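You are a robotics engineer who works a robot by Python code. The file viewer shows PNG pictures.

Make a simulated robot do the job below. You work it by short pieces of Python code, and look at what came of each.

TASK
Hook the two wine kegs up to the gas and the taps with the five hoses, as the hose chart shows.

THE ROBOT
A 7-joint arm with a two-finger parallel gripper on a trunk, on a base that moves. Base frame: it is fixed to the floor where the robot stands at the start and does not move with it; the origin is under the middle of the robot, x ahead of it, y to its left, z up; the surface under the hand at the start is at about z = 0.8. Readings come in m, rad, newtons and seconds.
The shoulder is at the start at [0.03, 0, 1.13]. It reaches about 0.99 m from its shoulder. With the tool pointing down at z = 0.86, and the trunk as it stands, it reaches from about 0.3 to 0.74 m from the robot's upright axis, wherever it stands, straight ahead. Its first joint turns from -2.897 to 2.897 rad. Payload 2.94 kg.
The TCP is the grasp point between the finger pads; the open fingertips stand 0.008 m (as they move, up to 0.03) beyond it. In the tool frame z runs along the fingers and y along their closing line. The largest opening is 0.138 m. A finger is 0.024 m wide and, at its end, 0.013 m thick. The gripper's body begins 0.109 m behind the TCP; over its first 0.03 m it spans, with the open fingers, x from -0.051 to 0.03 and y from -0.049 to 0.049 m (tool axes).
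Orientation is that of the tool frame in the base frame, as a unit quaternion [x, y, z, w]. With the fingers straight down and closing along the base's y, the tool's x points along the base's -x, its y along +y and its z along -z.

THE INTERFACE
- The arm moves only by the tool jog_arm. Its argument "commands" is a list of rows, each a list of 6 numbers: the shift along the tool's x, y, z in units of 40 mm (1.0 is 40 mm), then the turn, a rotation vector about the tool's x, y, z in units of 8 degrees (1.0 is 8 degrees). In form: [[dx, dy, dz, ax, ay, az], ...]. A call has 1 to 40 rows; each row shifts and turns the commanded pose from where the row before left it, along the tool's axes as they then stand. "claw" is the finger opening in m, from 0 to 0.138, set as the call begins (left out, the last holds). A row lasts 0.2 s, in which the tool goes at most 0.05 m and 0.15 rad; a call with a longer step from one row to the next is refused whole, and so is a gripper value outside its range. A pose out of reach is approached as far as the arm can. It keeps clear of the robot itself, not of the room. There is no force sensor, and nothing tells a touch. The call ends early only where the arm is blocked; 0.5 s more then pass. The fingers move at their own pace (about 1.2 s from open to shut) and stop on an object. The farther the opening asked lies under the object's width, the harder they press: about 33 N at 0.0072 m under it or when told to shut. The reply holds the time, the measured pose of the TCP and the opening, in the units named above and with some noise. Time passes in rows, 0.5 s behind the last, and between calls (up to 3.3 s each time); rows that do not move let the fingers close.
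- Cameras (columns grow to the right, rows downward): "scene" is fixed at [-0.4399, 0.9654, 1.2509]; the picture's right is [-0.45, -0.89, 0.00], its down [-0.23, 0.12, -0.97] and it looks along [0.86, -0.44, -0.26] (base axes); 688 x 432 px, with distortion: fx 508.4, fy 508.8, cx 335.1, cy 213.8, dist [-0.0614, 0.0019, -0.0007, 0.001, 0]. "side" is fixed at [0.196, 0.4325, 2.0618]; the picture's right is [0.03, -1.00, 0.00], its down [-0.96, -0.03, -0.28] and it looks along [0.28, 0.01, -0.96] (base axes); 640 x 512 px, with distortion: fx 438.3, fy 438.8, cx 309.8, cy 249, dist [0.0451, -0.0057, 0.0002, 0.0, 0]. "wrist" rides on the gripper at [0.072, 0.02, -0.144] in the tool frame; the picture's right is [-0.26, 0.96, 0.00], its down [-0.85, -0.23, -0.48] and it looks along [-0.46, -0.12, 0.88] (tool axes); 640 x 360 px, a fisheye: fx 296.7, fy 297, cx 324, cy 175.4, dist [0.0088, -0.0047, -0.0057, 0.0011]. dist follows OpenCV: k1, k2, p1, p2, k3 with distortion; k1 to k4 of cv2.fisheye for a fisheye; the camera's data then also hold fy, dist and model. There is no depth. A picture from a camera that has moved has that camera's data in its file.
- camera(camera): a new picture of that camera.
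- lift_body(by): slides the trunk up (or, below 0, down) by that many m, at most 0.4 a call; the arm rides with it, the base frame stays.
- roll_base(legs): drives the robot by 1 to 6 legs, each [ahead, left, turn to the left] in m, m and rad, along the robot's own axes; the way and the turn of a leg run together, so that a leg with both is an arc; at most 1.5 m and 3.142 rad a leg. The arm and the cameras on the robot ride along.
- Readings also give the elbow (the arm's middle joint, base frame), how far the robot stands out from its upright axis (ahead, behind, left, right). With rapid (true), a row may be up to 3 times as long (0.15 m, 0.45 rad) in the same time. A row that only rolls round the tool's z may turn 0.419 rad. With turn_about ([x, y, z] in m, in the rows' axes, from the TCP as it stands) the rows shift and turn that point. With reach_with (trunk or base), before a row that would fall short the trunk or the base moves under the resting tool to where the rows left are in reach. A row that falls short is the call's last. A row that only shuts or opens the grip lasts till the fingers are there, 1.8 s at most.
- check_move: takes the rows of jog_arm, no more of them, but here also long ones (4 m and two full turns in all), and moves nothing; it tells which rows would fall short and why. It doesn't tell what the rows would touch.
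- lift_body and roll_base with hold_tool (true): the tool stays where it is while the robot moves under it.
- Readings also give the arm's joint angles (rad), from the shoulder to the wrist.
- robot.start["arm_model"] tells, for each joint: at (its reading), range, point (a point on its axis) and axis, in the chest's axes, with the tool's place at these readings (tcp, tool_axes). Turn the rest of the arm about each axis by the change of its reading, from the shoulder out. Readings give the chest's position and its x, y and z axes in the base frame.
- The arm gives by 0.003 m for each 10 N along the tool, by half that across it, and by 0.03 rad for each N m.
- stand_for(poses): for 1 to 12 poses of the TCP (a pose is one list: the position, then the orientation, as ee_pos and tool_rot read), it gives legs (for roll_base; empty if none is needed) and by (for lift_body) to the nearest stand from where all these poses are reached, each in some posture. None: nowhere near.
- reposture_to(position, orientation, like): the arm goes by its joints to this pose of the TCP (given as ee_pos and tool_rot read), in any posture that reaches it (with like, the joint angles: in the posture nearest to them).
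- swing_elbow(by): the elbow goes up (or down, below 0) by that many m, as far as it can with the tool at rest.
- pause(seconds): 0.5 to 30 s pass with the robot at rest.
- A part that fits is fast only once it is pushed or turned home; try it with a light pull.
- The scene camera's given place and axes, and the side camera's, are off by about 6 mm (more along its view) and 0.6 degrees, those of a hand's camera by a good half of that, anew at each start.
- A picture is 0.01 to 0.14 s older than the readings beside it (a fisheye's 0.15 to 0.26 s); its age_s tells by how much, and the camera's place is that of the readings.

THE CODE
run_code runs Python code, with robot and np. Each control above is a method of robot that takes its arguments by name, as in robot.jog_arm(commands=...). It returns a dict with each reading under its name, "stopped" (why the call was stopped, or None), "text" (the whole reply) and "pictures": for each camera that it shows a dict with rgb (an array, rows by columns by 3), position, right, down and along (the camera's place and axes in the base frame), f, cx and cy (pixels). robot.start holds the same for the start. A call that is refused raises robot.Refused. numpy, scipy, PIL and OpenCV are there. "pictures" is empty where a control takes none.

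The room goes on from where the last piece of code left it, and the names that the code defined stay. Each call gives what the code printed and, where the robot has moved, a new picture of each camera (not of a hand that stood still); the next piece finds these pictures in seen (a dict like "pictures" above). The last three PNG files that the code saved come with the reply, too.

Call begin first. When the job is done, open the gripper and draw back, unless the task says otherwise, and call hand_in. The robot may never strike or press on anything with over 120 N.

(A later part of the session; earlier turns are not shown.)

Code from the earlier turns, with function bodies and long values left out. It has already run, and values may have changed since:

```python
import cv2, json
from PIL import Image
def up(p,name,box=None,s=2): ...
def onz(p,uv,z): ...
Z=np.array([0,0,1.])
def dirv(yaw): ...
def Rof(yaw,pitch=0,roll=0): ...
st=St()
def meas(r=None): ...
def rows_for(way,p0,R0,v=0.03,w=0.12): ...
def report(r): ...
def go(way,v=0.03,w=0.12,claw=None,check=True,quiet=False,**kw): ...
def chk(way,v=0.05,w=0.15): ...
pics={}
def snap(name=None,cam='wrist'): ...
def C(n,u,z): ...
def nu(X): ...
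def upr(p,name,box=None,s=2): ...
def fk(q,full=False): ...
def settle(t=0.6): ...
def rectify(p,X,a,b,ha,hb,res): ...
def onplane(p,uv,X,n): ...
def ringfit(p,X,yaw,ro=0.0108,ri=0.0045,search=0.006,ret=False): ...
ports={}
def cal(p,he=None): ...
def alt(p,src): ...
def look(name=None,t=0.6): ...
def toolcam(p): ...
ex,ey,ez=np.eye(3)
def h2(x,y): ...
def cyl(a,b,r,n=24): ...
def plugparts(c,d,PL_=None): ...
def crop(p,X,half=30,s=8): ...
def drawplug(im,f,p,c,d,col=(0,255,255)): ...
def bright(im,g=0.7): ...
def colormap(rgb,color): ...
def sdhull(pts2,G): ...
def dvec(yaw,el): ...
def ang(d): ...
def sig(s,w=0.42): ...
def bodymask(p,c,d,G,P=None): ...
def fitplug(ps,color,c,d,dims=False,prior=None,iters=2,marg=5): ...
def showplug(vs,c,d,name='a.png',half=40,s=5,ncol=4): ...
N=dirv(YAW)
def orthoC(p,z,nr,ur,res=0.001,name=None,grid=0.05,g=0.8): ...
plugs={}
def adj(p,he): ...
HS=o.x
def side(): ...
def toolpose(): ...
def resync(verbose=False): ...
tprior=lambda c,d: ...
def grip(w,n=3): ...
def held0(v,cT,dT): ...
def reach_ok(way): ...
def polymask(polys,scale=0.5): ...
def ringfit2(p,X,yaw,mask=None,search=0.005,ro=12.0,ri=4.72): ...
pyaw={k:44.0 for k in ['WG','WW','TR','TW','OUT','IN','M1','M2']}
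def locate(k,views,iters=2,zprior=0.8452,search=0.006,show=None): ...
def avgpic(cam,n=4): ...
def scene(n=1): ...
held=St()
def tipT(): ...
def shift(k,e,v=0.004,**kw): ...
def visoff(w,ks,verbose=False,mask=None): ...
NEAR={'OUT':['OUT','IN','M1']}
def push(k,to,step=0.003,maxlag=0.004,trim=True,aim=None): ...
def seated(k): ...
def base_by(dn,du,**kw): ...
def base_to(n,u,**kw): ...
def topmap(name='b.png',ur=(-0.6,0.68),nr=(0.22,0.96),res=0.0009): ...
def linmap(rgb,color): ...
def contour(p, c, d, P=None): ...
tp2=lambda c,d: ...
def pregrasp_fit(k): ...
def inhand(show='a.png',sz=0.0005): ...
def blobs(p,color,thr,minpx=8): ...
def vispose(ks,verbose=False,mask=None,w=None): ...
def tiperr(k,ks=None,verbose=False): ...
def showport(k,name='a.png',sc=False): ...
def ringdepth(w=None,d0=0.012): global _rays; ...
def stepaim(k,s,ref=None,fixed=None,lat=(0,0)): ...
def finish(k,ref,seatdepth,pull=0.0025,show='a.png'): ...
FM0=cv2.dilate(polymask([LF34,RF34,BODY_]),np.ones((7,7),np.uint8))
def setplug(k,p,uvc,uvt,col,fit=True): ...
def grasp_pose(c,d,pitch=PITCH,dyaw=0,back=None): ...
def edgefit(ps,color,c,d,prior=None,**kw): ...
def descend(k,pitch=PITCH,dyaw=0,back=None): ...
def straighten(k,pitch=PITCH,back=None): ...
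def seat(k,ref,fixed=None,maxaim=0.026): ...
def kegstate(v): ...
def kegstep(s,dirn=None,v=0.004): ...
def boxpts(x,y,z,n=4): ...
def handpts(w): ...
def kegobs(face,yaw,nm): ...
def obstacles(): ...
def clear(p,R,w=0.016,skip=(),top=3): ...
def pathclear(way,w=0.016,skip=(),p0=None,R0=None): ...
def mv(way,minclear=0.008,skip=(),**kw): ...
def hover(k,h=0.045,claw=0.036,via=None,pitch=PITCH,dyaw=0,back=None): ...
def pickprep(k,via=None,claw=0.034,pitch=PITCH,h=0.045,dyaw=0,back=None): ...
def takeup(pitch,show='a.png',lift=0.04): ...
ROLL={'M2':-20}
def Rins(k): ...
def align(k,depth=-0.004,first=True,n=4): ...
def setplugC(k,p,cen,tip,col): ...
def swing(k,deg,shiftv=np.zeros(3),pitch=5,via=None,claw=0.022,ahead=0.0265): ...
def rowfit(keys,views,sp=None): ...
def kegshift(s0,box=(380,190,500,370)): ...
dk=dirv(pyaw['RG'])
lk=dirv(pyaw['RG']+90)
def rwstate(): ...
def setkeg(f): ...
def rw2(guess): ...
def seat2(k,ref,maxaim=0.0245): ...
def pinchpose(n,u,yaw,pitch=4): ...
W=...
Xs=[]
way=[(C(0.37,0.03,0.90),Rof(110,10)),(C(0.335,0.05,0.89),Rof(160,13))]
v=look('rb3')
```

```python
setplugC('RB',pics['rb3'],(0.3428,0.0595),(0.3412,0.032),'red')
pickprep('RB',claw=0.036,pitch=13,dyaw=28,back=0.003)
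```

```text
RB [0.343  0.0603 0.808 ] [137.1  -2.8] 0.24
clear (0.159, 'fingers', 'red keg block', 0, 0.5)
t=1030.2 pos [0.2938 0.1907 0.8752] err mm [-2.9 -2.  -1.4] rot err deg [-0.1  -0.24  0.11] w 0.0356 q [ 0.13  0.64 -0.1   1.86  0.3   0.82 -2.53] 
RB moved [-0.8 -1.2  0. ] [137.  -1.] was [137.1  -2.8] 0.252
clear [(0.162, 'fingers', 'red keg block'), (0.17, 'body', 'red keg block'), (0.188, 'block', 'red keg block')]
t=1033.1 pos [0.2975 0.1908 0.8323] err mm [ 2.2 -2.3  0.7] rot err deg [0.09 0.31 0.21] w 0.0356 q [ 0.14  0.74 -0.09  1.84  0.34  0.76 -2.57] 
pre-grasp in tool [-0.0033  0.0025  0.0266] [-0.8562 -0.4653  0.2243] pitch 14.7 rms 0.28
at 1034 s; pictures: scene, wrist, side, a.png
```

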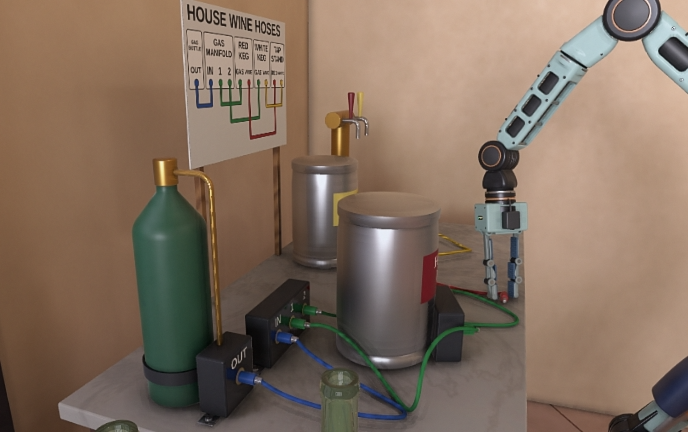

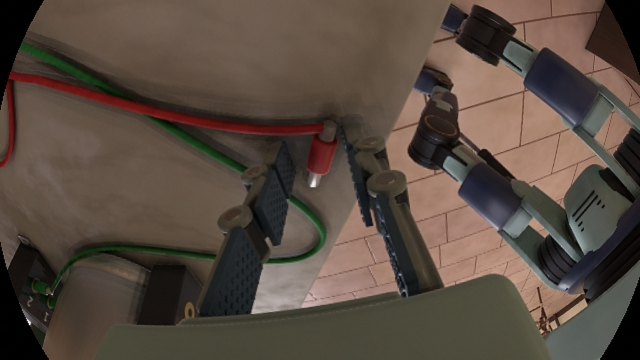

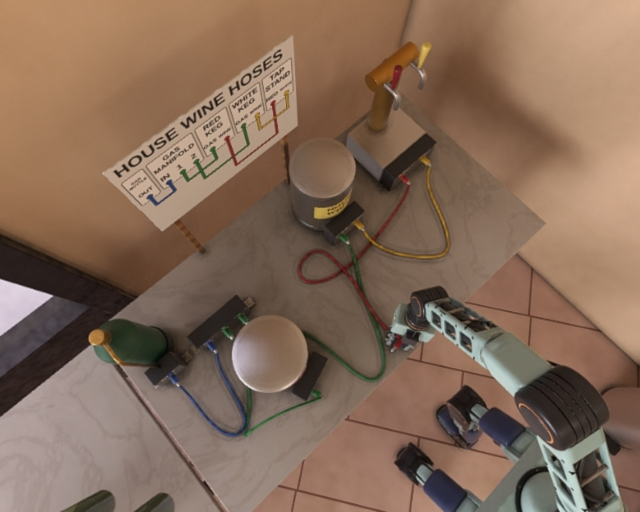

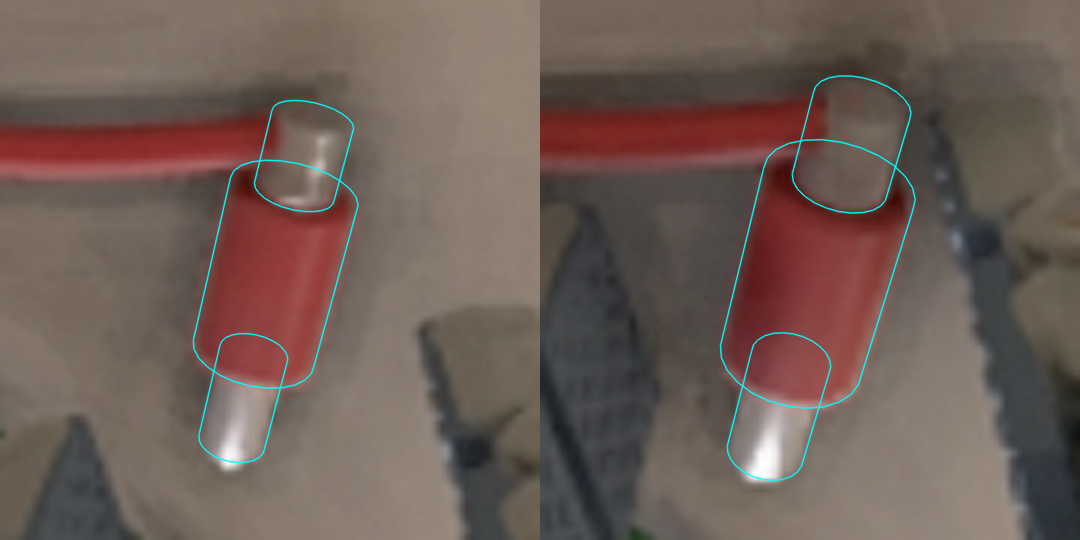

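```python
vv,c2,d2=straighten('RB'); showplug([vv],c2,d2,'b.png',45,7)
dx=held.c[0]+0.005
if abs(dx)>0.0012:
    go((st.p+dirv(ang(d2)[0])*(-dx),None),v=0.004,quiet=True); look('d_RB'); vv,c2,d2=pregrasp_fit('RB'); showplug([vv],c2,d2,'b.png',45,7)
print(held.c)
```

```text
width 0.024 None
width 0.0161 None
width 0.0295 None
pre-grasp in tool [-0.0038 -0.0015  0.0259] [-0.9482  0.1633  0.2726] pitch 16.0 rms 0.29
pre-grasp in tool [-0.0029 -0.0012  0.0255] [-0.8885  0.1787  0.4226] pitch 25.4 rms 0.48
[-0.0029 -0.0012  0.0255]
at 1040 s; pictures: scene, wrist, side, b.png
```

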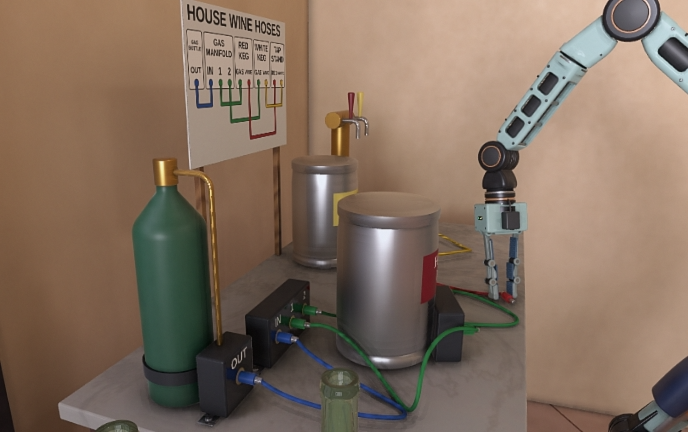

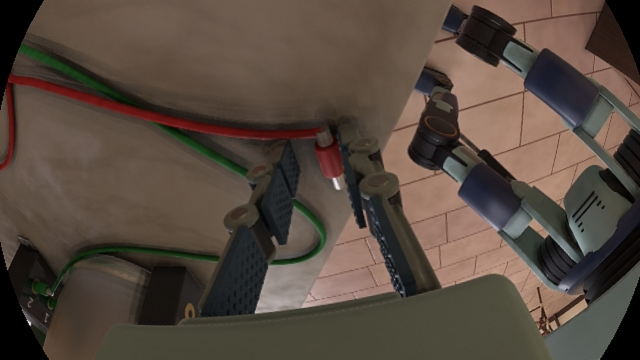

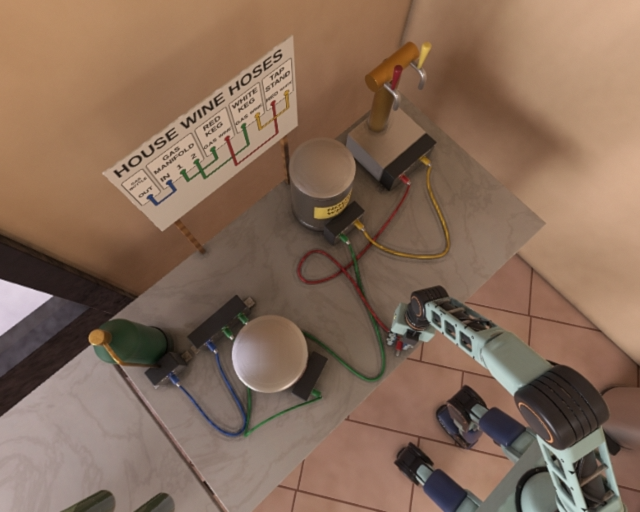

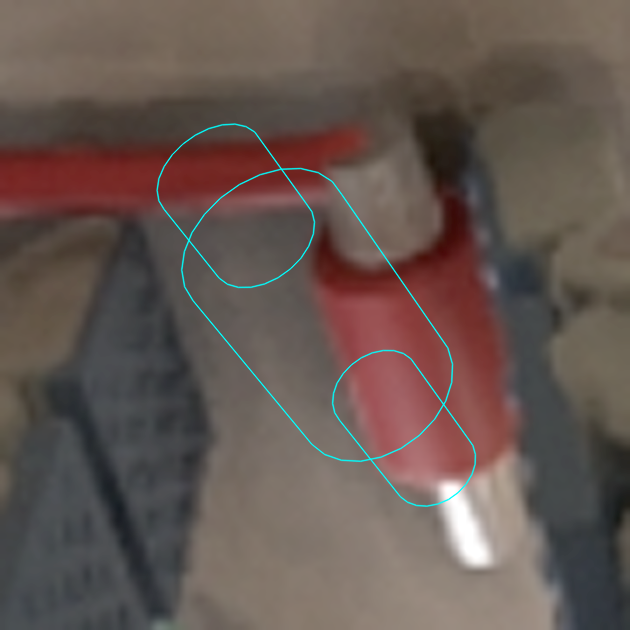

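```python
v=pics['d_RB']; pt,Rt=v['tool']; yaw=ang(-Rt[:,0])[0]; c0,_=held0(v,np.array([-0.006,0.007,0.0255]),ex); c0[2]=0.8083
c,d,P,e=edgefit([v],'red',c0,dvec(yaw,-2),prior=tp2,rng=(4,3,2,1.5,1.2)); plugs['RB']=(c,d,'red'); vv,c2,d2=pregrasp_fit('RB'); showplug([vv],c2,d2,'b.png',45,7)
```

```text
pre-grasp in tool [-0.0075  0.0071  0.0269] [-0.9644 -0.0068  0.2642] pitch 15.3 rms 0.37
at 1040 s; pictures: b.png
```

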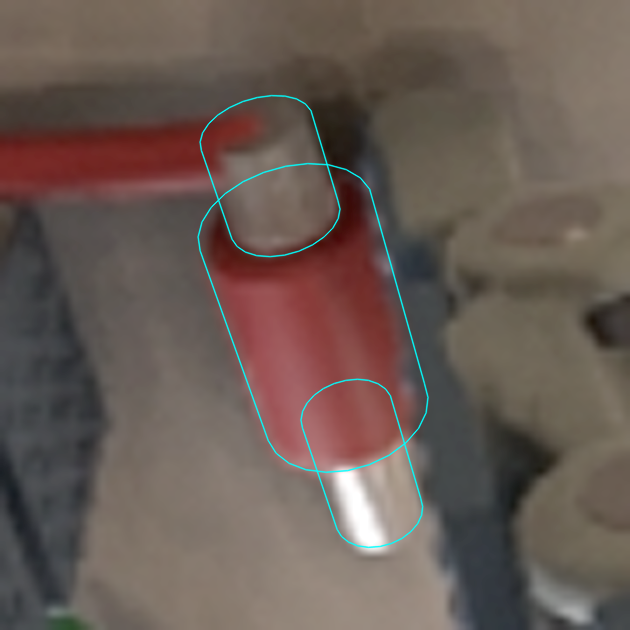

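```python
go((st.p+dirv(yaw)*0.0025,None),v=0.004,quiet=True); settle(0.5)
held.c=np.array([-0.005,0.0003,0.0258]); held.d=np.array([-np.cos(np.radians(13.5)),0,np.sin(np.radians(13.5))]); held.z0=0.0259; held.p0=13.5
grip(0.02); takeup(13)
```

```text
width 0.0193 None
width 0.0159 None
{'base': (0.0, 8), 'far': (0.02, 5), 'rear': (-0.48, 2), 'side': (-0.0, 9)}
in hand [-0.005   0.0003  0.026 ] [-0.9736 -0.0239  0.2272] pitch 13.1 tip [-0.0308 -0.0004  0.032 ] rms 0.22
use [-0.0047  0.0003  0.0256] 13.033952598254185 tip [-0.0305  0.0003  0.0315]
at 1046 s; pictures: scene, wrist, side, a.png
```

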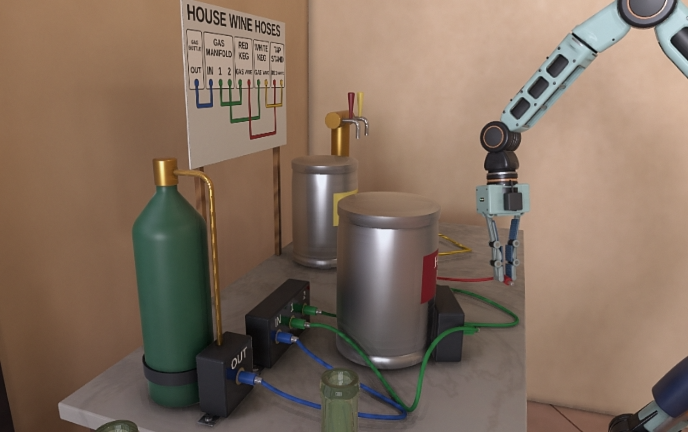

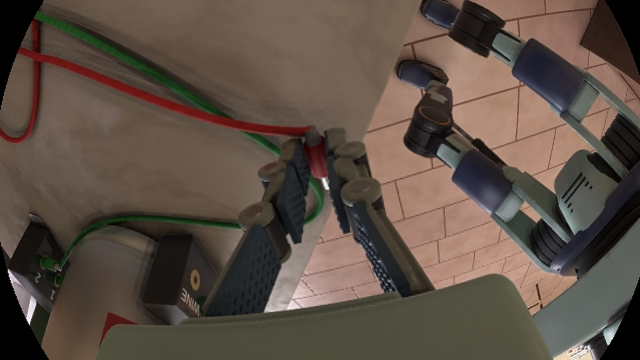

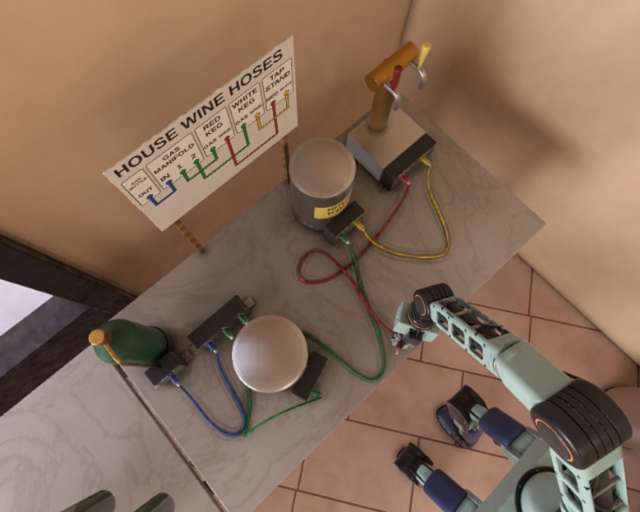

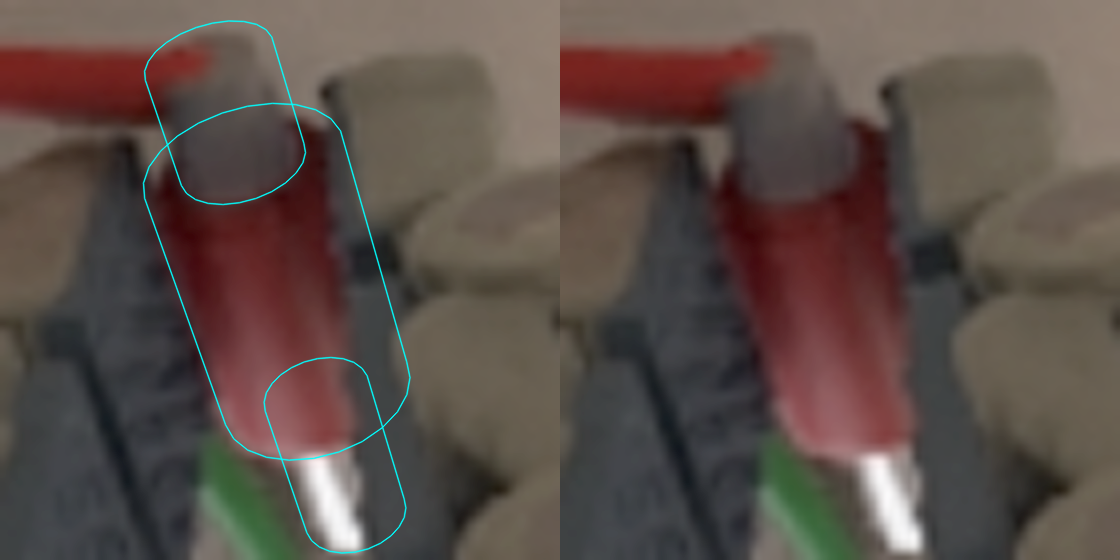

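```python
ROLL['RW']=0; NEAR['RW']=['RW']; R=Rins('RW'); pin=ports['RW']-dk*0.022-R@tipT()
mv([(C(0.35,0.0,0.89),Rof(125,13)),(C(0.365,-0.075,0.885),Rof(85,13)),(pin+Z*0.005,R)],v=0.015,w=0.1); align('RW'); w=showport('RW'); topmap('b.png',(-0.3,0.66),(0.26,0.9),0.0009)
```

```text
clear (0.041, 'fingers', 'red keg block', 2, 1.0)
t=1050.1 pos [0.1898 0.3495 0.8731] err mm [ 2.6 -0.4 -1. ] rot err deg [-0.15  0.13  0.2 ] w 0.0157 q [-0.69  0.62 -0.5   2.01  0.73  0.43 -0.65] 
  rings [('RW', 0.28, [-0.7, 0.0], [-0.2, 0.0])]
 tip [-14.9  -0.1   0.7] est [-14.9  -0.1   0.7] ang [-0.1  0. ]
 tip [-11.8   0.8   0.2] est [-11.6   0.4   0.1] ang [-0.2 -0. ]
 tip [-9.2 -0.  -0.3] est [-9.1 -0.  -0.1] ang [-0.2 -0. ]
 tip [-7.3  0.1 -0.7] est [-6.7  0.  -0.2] ang [-0.2 -0. ]
 tip [-4.5  0.1 -0.5] est [-4.1  0.  -0.1] ang [-0.2 -0.1]
at 1057 s; pictures: scene, wrist, side, a.png, b.png
```

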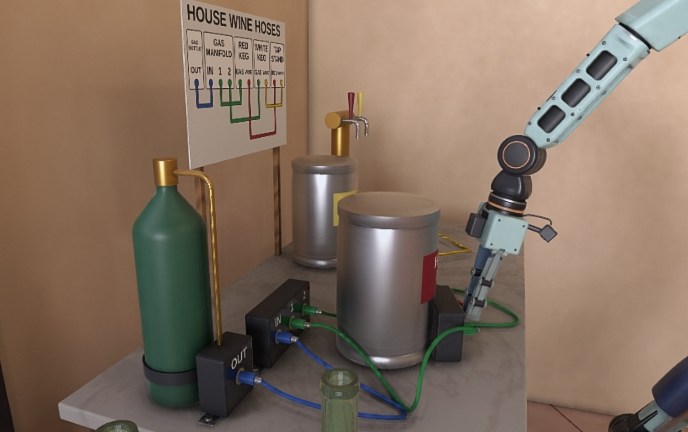

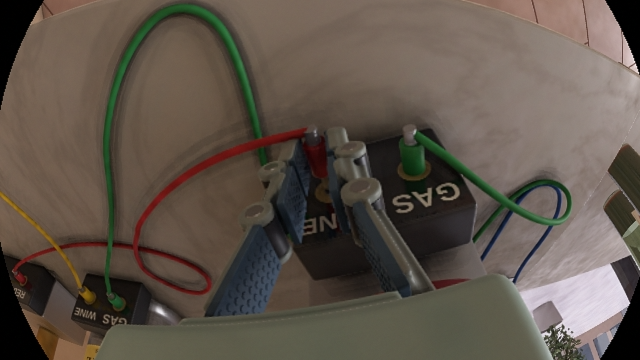

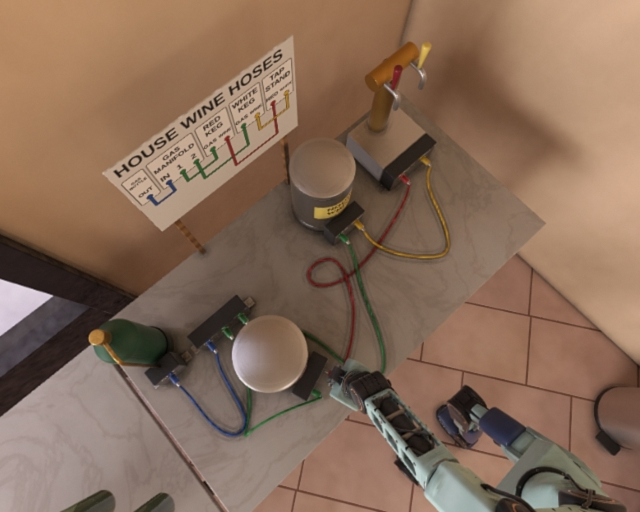

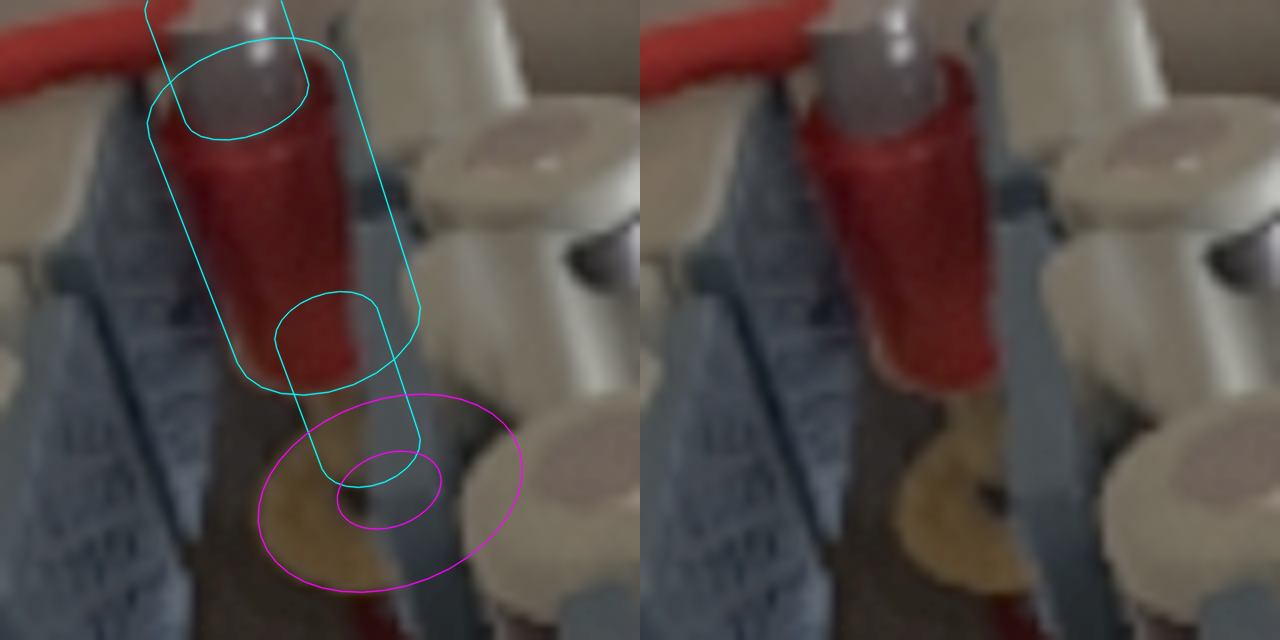

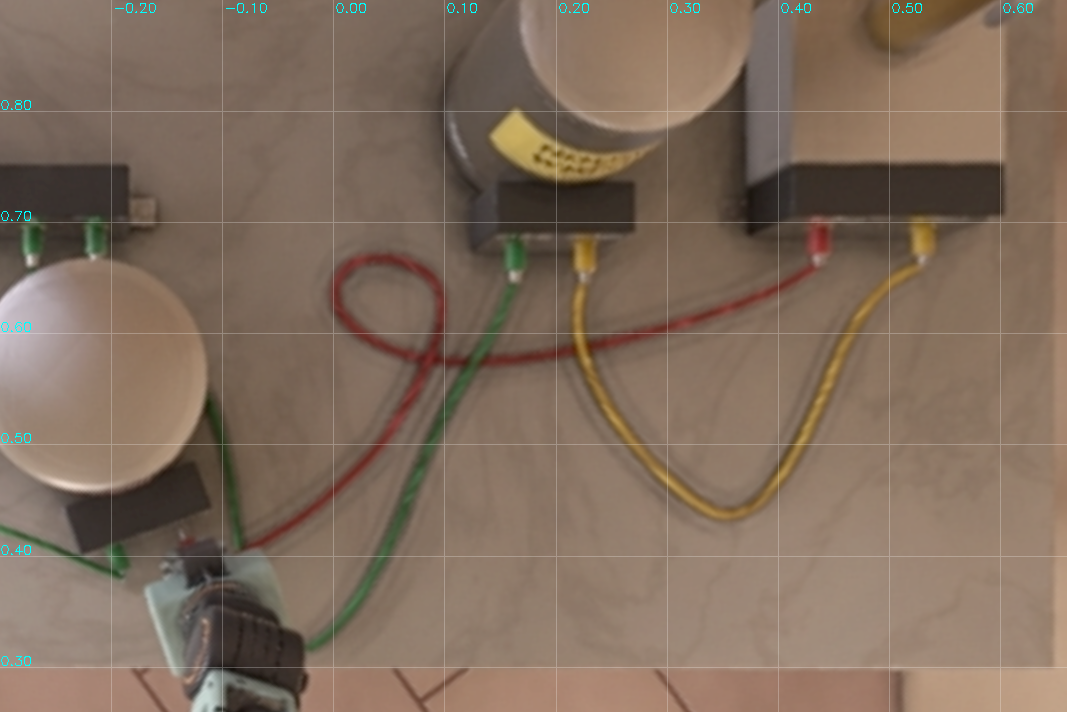

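```python
s0=scene(3)
dep,e=stepaim('RW',0.002,['RW'])
if abs(e[1])>0.0004: shift('RW',[0,-0.7*e[1],0]); settle(0.5); e,a=tiperr('RW'); print(np.round(e*1e3,1))
print(seat2('RW',['RW'])); print('keg px',kegshift(s0,(335,190,440,370))); w=showport('RW')
```

```text
aim -2.1 ring -4.0 (0.93) tip [-2.8  1.2 -0.9] ray -3.6 ang [-0.2 -0.2] w 0.0157 
[-3.7 -0.   0.8]
 aim 1.2 ring -0.3 (0.98) tip [-0.9 -0.2  0.4] ray -0.5 ang [-0.1 -0.3] w 0.0157 
 aim 4.5 ring 3.4 (0.97) tip [ 1.7 -1.9  0.4] ray 2.1 ang [-0.1 -0. ] w 0.0157 
 aim 7.8 ring 5.9 (0.95) tip [ 5.7 -1.5  1. ] ray 6.7 ang [-0.2 -0.2] w 0.0157 
 aim 10.8 ring 8.1 (0.91) tip [ 7.5 -0.7  1.3] ray 8.8 ang [-0.2 -0.2] w 0.0157 
 aim 13.8 ring 9.5 (0.87) tip [ 8.4 -2.5  1.5] ray 9.9 ang [-0.2 -0.5] w 0.0157 
 aim 16.8 ring 12.2 (0.73) tip [11.7 -1.3  1.1] ray 12.8 ang [-0.1 -0.6] w 0.0157 
 aim 19.8 ring 1.5 (0.26) tip [12.4 -0.9  0.6] ray 13.0 ang [-0.2 -0.8] w 0.0157 
lag limit
False
keg px [-0.   -0.01]
at 1067 s; pictures: scene, wrist, side, a.png
```

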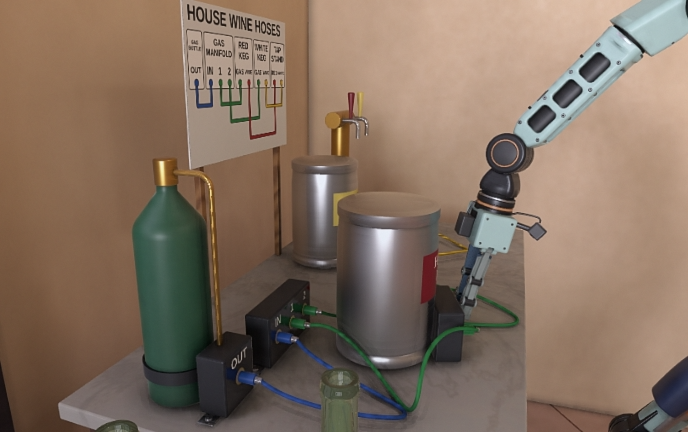

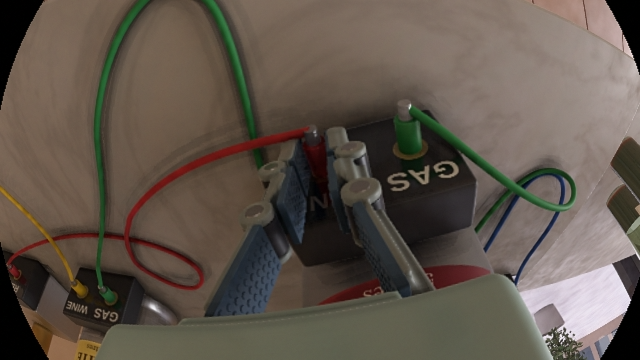

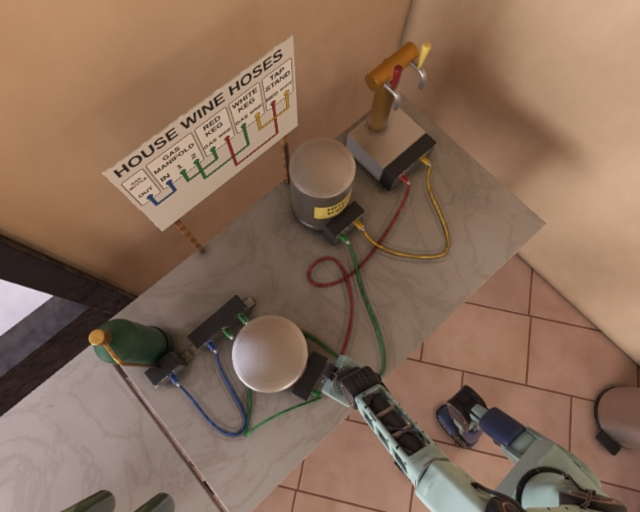

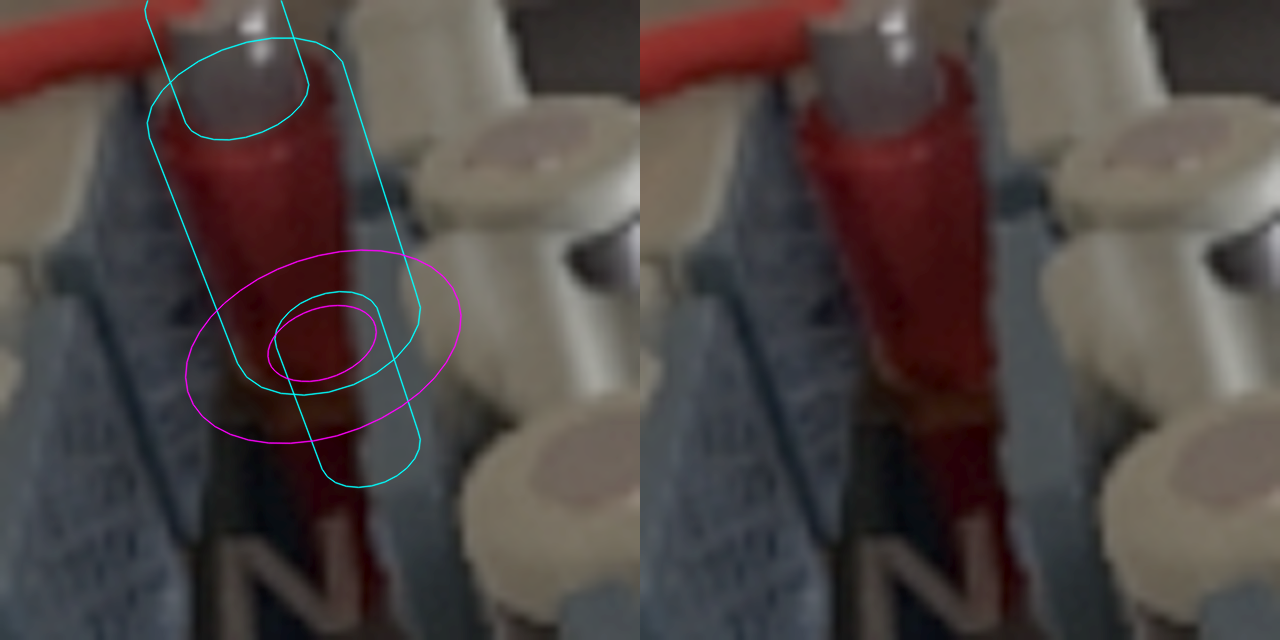

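```python
def labshift(a,b,box=(385,135,460,200)):
    x0,y0,x1,y1=box
    A=cv2.cvtColor(a['rgb'],cv2.COLOR_RGB2GRAY)[y0:y1,x0:x1].astype(np.float32); B=cv2.cvtColor(b['rgb'],cv2.COLOR_RGB2GRAY)[y0:y1,x0:x1].astype(np.float32)
    wm=np.eye(2,3,dtype=np.float32); cc,wm=cv2.findTransformECC(A,B,wm,cv2.MOTION_TRANSLATION,(3,50,1e-5),None,3); return np.round(wm[:,2],2)
def ringG(w):
    g=w['rgb'][176:196,318:326,1].astype(float).mean(1); d=-np.diff(g); i=int(np.argmax(d)); lo=max(i-1,0); ww=np.maximum(d[lo:i+2],0); y=176.5+(np.arange(lo,i+2)[:len(ww)]*ww).sum()/ww.sum()
    return round(float(y),2)
w0=avgpic('wrist',3); print(ringG(w0))
for s in (0.0016,0.0016,0.0016):
    shift('RW',[s,0,0],v=0.003); settle(0.6); st.aim+=s; w1=avgpic('wrist',3); print('aim %.1f'%(st.aim*1e3),labshift(w0,w1),ringG(w1),'keg',kegshift(s0,(335,190,440,370)))
w=showport('RW')
```

```text
181.84
aim 21.4 [ 0.02 -0.04] 181.85 keg [ 0.03 -0.01]
aim 23.0 [ 0.15 -0.21] 181.85 keg [ 0.04 -0.01]
aim 24.6 [ 0.37 -0.14] 182.21 keg [-0.02  0.  ]
at 1069 s; pictures: scene, wrist, side, a.png
```

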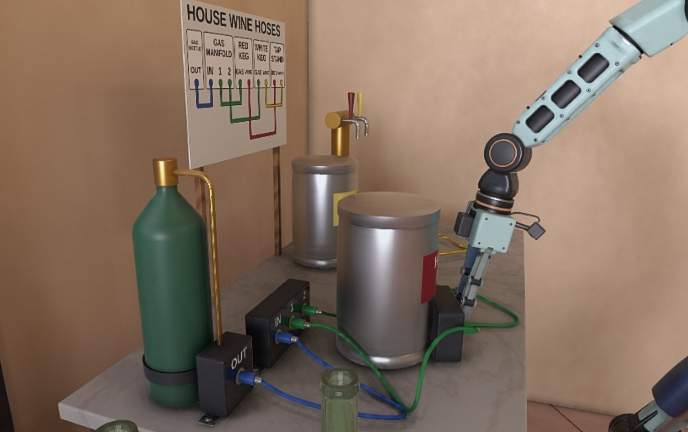

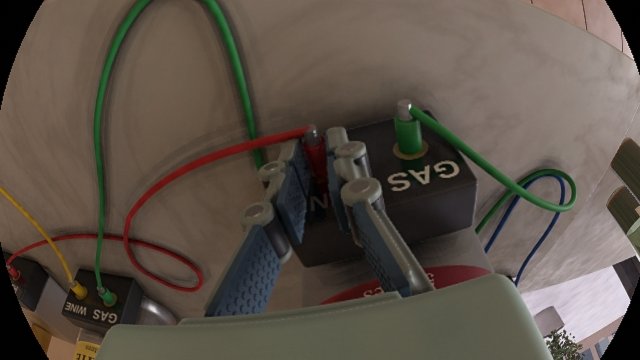

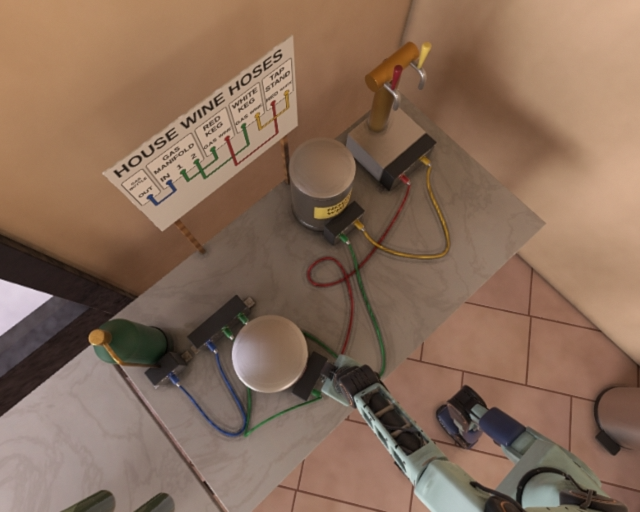

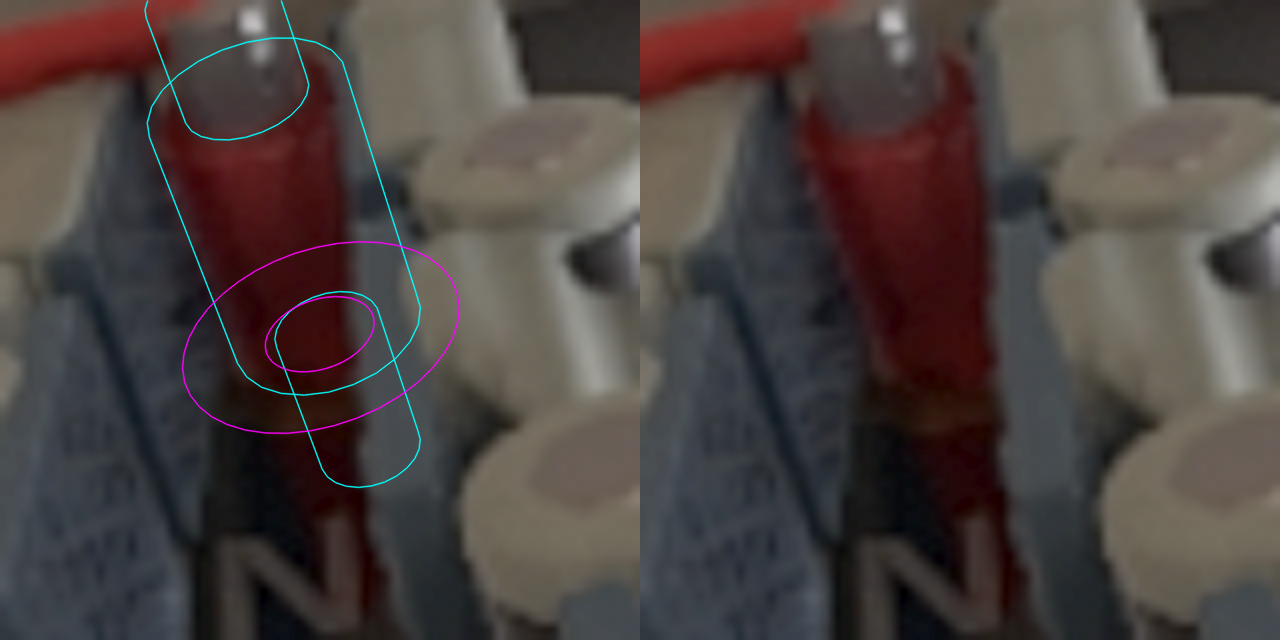

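```python
for tgt in (0.0112,0.019,0.0137):
    s=tgt-st.aim; shift('RW',[s,0,0],v=0.003); settle(0.6); st.aim+=s; w1=avgpic('wrist',3); print('aim %.1f'%(st.aim*1e3),labshift(w0,w1),ringG(w1))
grip(0.034); go((st.p-st.R[:,2]*0.04-dk*0.003,None),v=0.01,quiet=True); settle(); resync()
v2=cal(avgpic('wrist',3)); pics['seat_RW']=v2
Image.fromarray(np.hstack([bright(crop(v2,seated('RW')[0],30,9)[0]),bright(crop(v2,seated('RG')[0],30,9)[0])])).save('a.png')
```

```text
aim 11.2 [0.61 0.99] 182.72
aim 19.0 [0.57 0.57] 182.7
aim 13.7 [0.6  0.96] 182.79
width 0.0336 None
at 1078 s; pictures: scene, wrist, side, a.png
```

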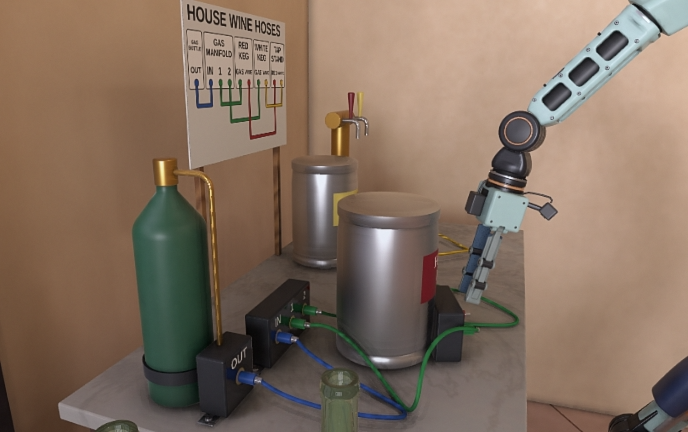

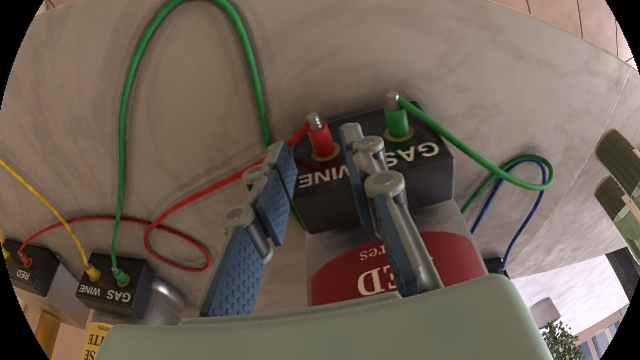

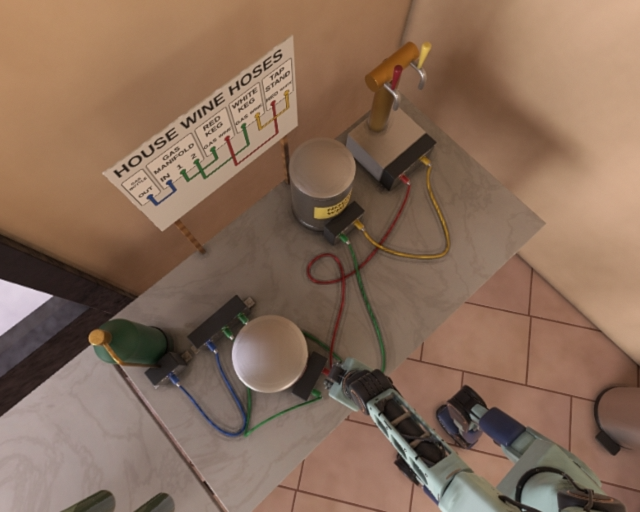

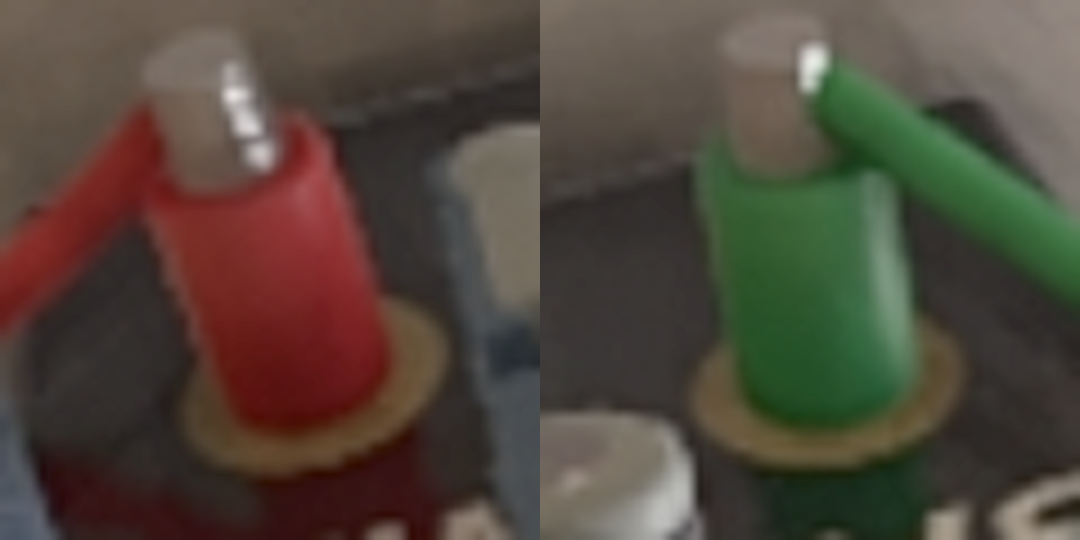

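```python
print([k for k in pics if k.startswith('seat_')])
mv([(st.p+Z*0.05-dk*0.01,None),(C(0.45,0.03,0.96),Rof(50,13))]); base_to(-0.02,0.2)
out=[]
for k in ['WG','WW','TR','TW']:
    R=Rof(44,13); p=ports[k]+dirv(44)*0.011-R@np.array([-0.030,0.0003,0.031])-R[:,2]*0.045
    mv([(st.p*[1,1,0]+Z*0.94,None),(p*[1,1,0]+Z*0.94,R),(p,R)],quiet=True); settle(); resync(); v=cal(avgpic('wrist',3)); pics['fin_'+k]=v
    a=bright(crop(v,seated(k)[0],30,5)[0]); b=bright(crop(pics['seat_'+k],seated(k)[0],30,5)[0]) if 'seat_'+k in pics else a*0
    out.append(np.vstack([a,b]))
Image.fromarray(np.hstack(out)).save('a.png')
```

```text
['seat_WW', 'seat_TW', 'seat_WG', 'seat_M2', 'seat_IN', 'seat_M1', 'seat_RG', 'seat_TR', 'seat_RW']
clear (0.022, 'fingers', 'red keg block', 0, 0.25)
t=1080.3 pos [0.3416 0.2922 0.9597] err mm [-2.9  1.2 -0.3] rot err deg [-0.34  0.16  0.23] w 0.0336 q [-0.53  0.61 -0.73  1.8   0.65  0.74 -0.61] 
heading 45.3 chest [-0.0209  0.1989  1.1303] tool [0.555  0.1941 0.9608]
at 1095 s; pictures: scene, wrist, side, a.png
```

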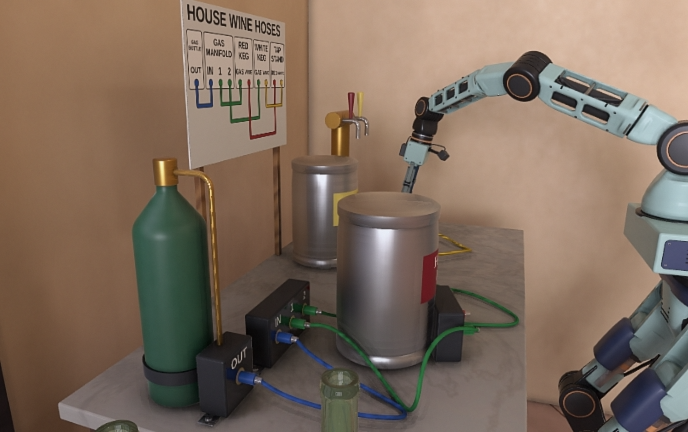

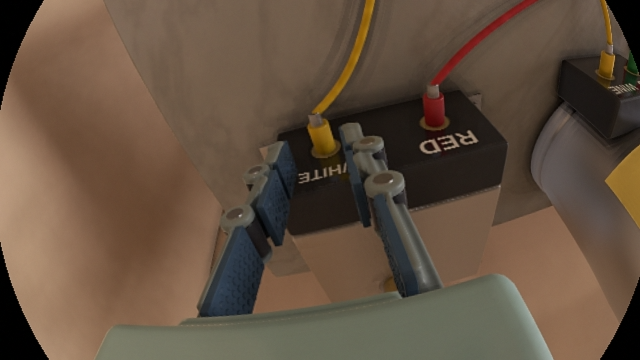

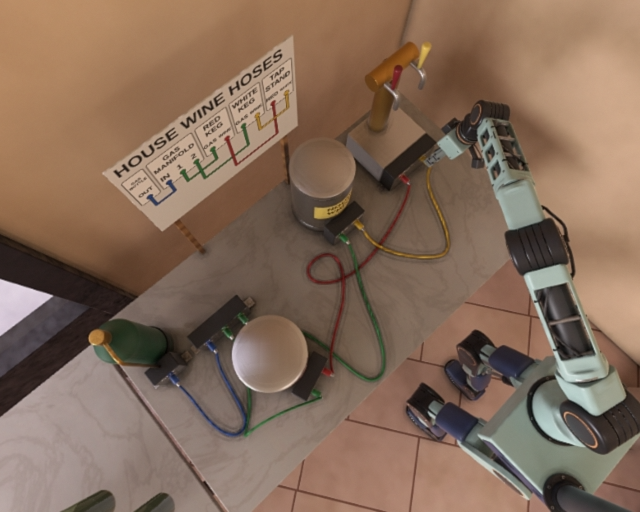

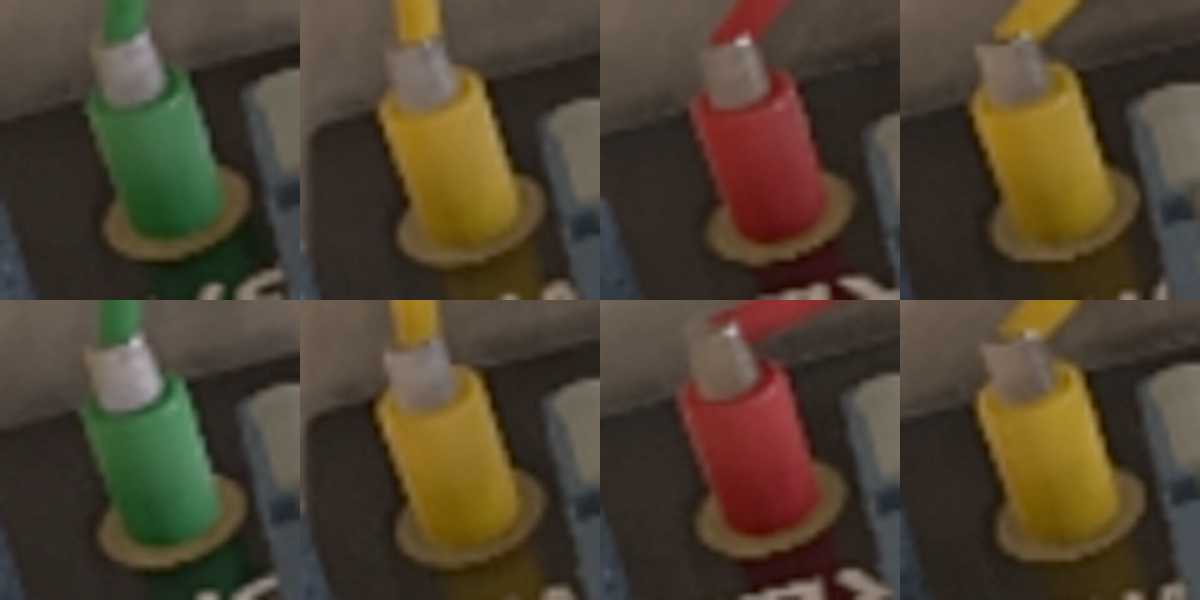

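```python
mv([(st.p+Z*0.05-N*0.02,None),(C(0.50,0.33,1.02),Rof(44,13)),(C(0.45,0.2,1.08),Rof(44,13))]); grip(0.10)
base_to(-0.25,0.10); robot.pause(seconds=5.0)
s1=scene(4); sd=adj(avgpic('side',4),HS); s_st=adj(robot.start['pictures']['side'],HS)
orthoC(sd,0.83,(0.26,0.92),(-0.6,0.66),0.001,'a.png',0.1)
up(s1,'b.png',(170,0,370,432),3)
A=np.array(Image.open('b.png')); up(robot.start['pictures']['scene'],'c.png',(170,0,370,432),3); Image.fromarray(np.hstack([A,np.array(Image.open('c.png'))])).save('b.png')
Image.fromarray(np.hstack([sd['rgb'],robot.start['pictures']['side']['rgb']])).save('c.png')
print(nu(meas()[0]),st.last['gripper_width'])
```

```text
clear (0.03, 'fingers', 'tap', 0, 0.25)
t=1099.1 pos [0.4629 0.168  1.0798] err mm [ 0.3 -0.7 -0.2] rot err deg [-0.09 -0.3   0.32] w 0.0336 q [-0.84  0.1  -0.91  2.02  0.12  0.83 -0.11] 
width 0.1001 None
heading 45.3 chest [-0.2556  0.1023  1.131 ] tool [0.2159 0.1024 1.0814]
[0.2158 0.102  1.082 ] 0.1001
at 1109 s; pictures: scene, wrist, side, a.png, b.png, c.png
```

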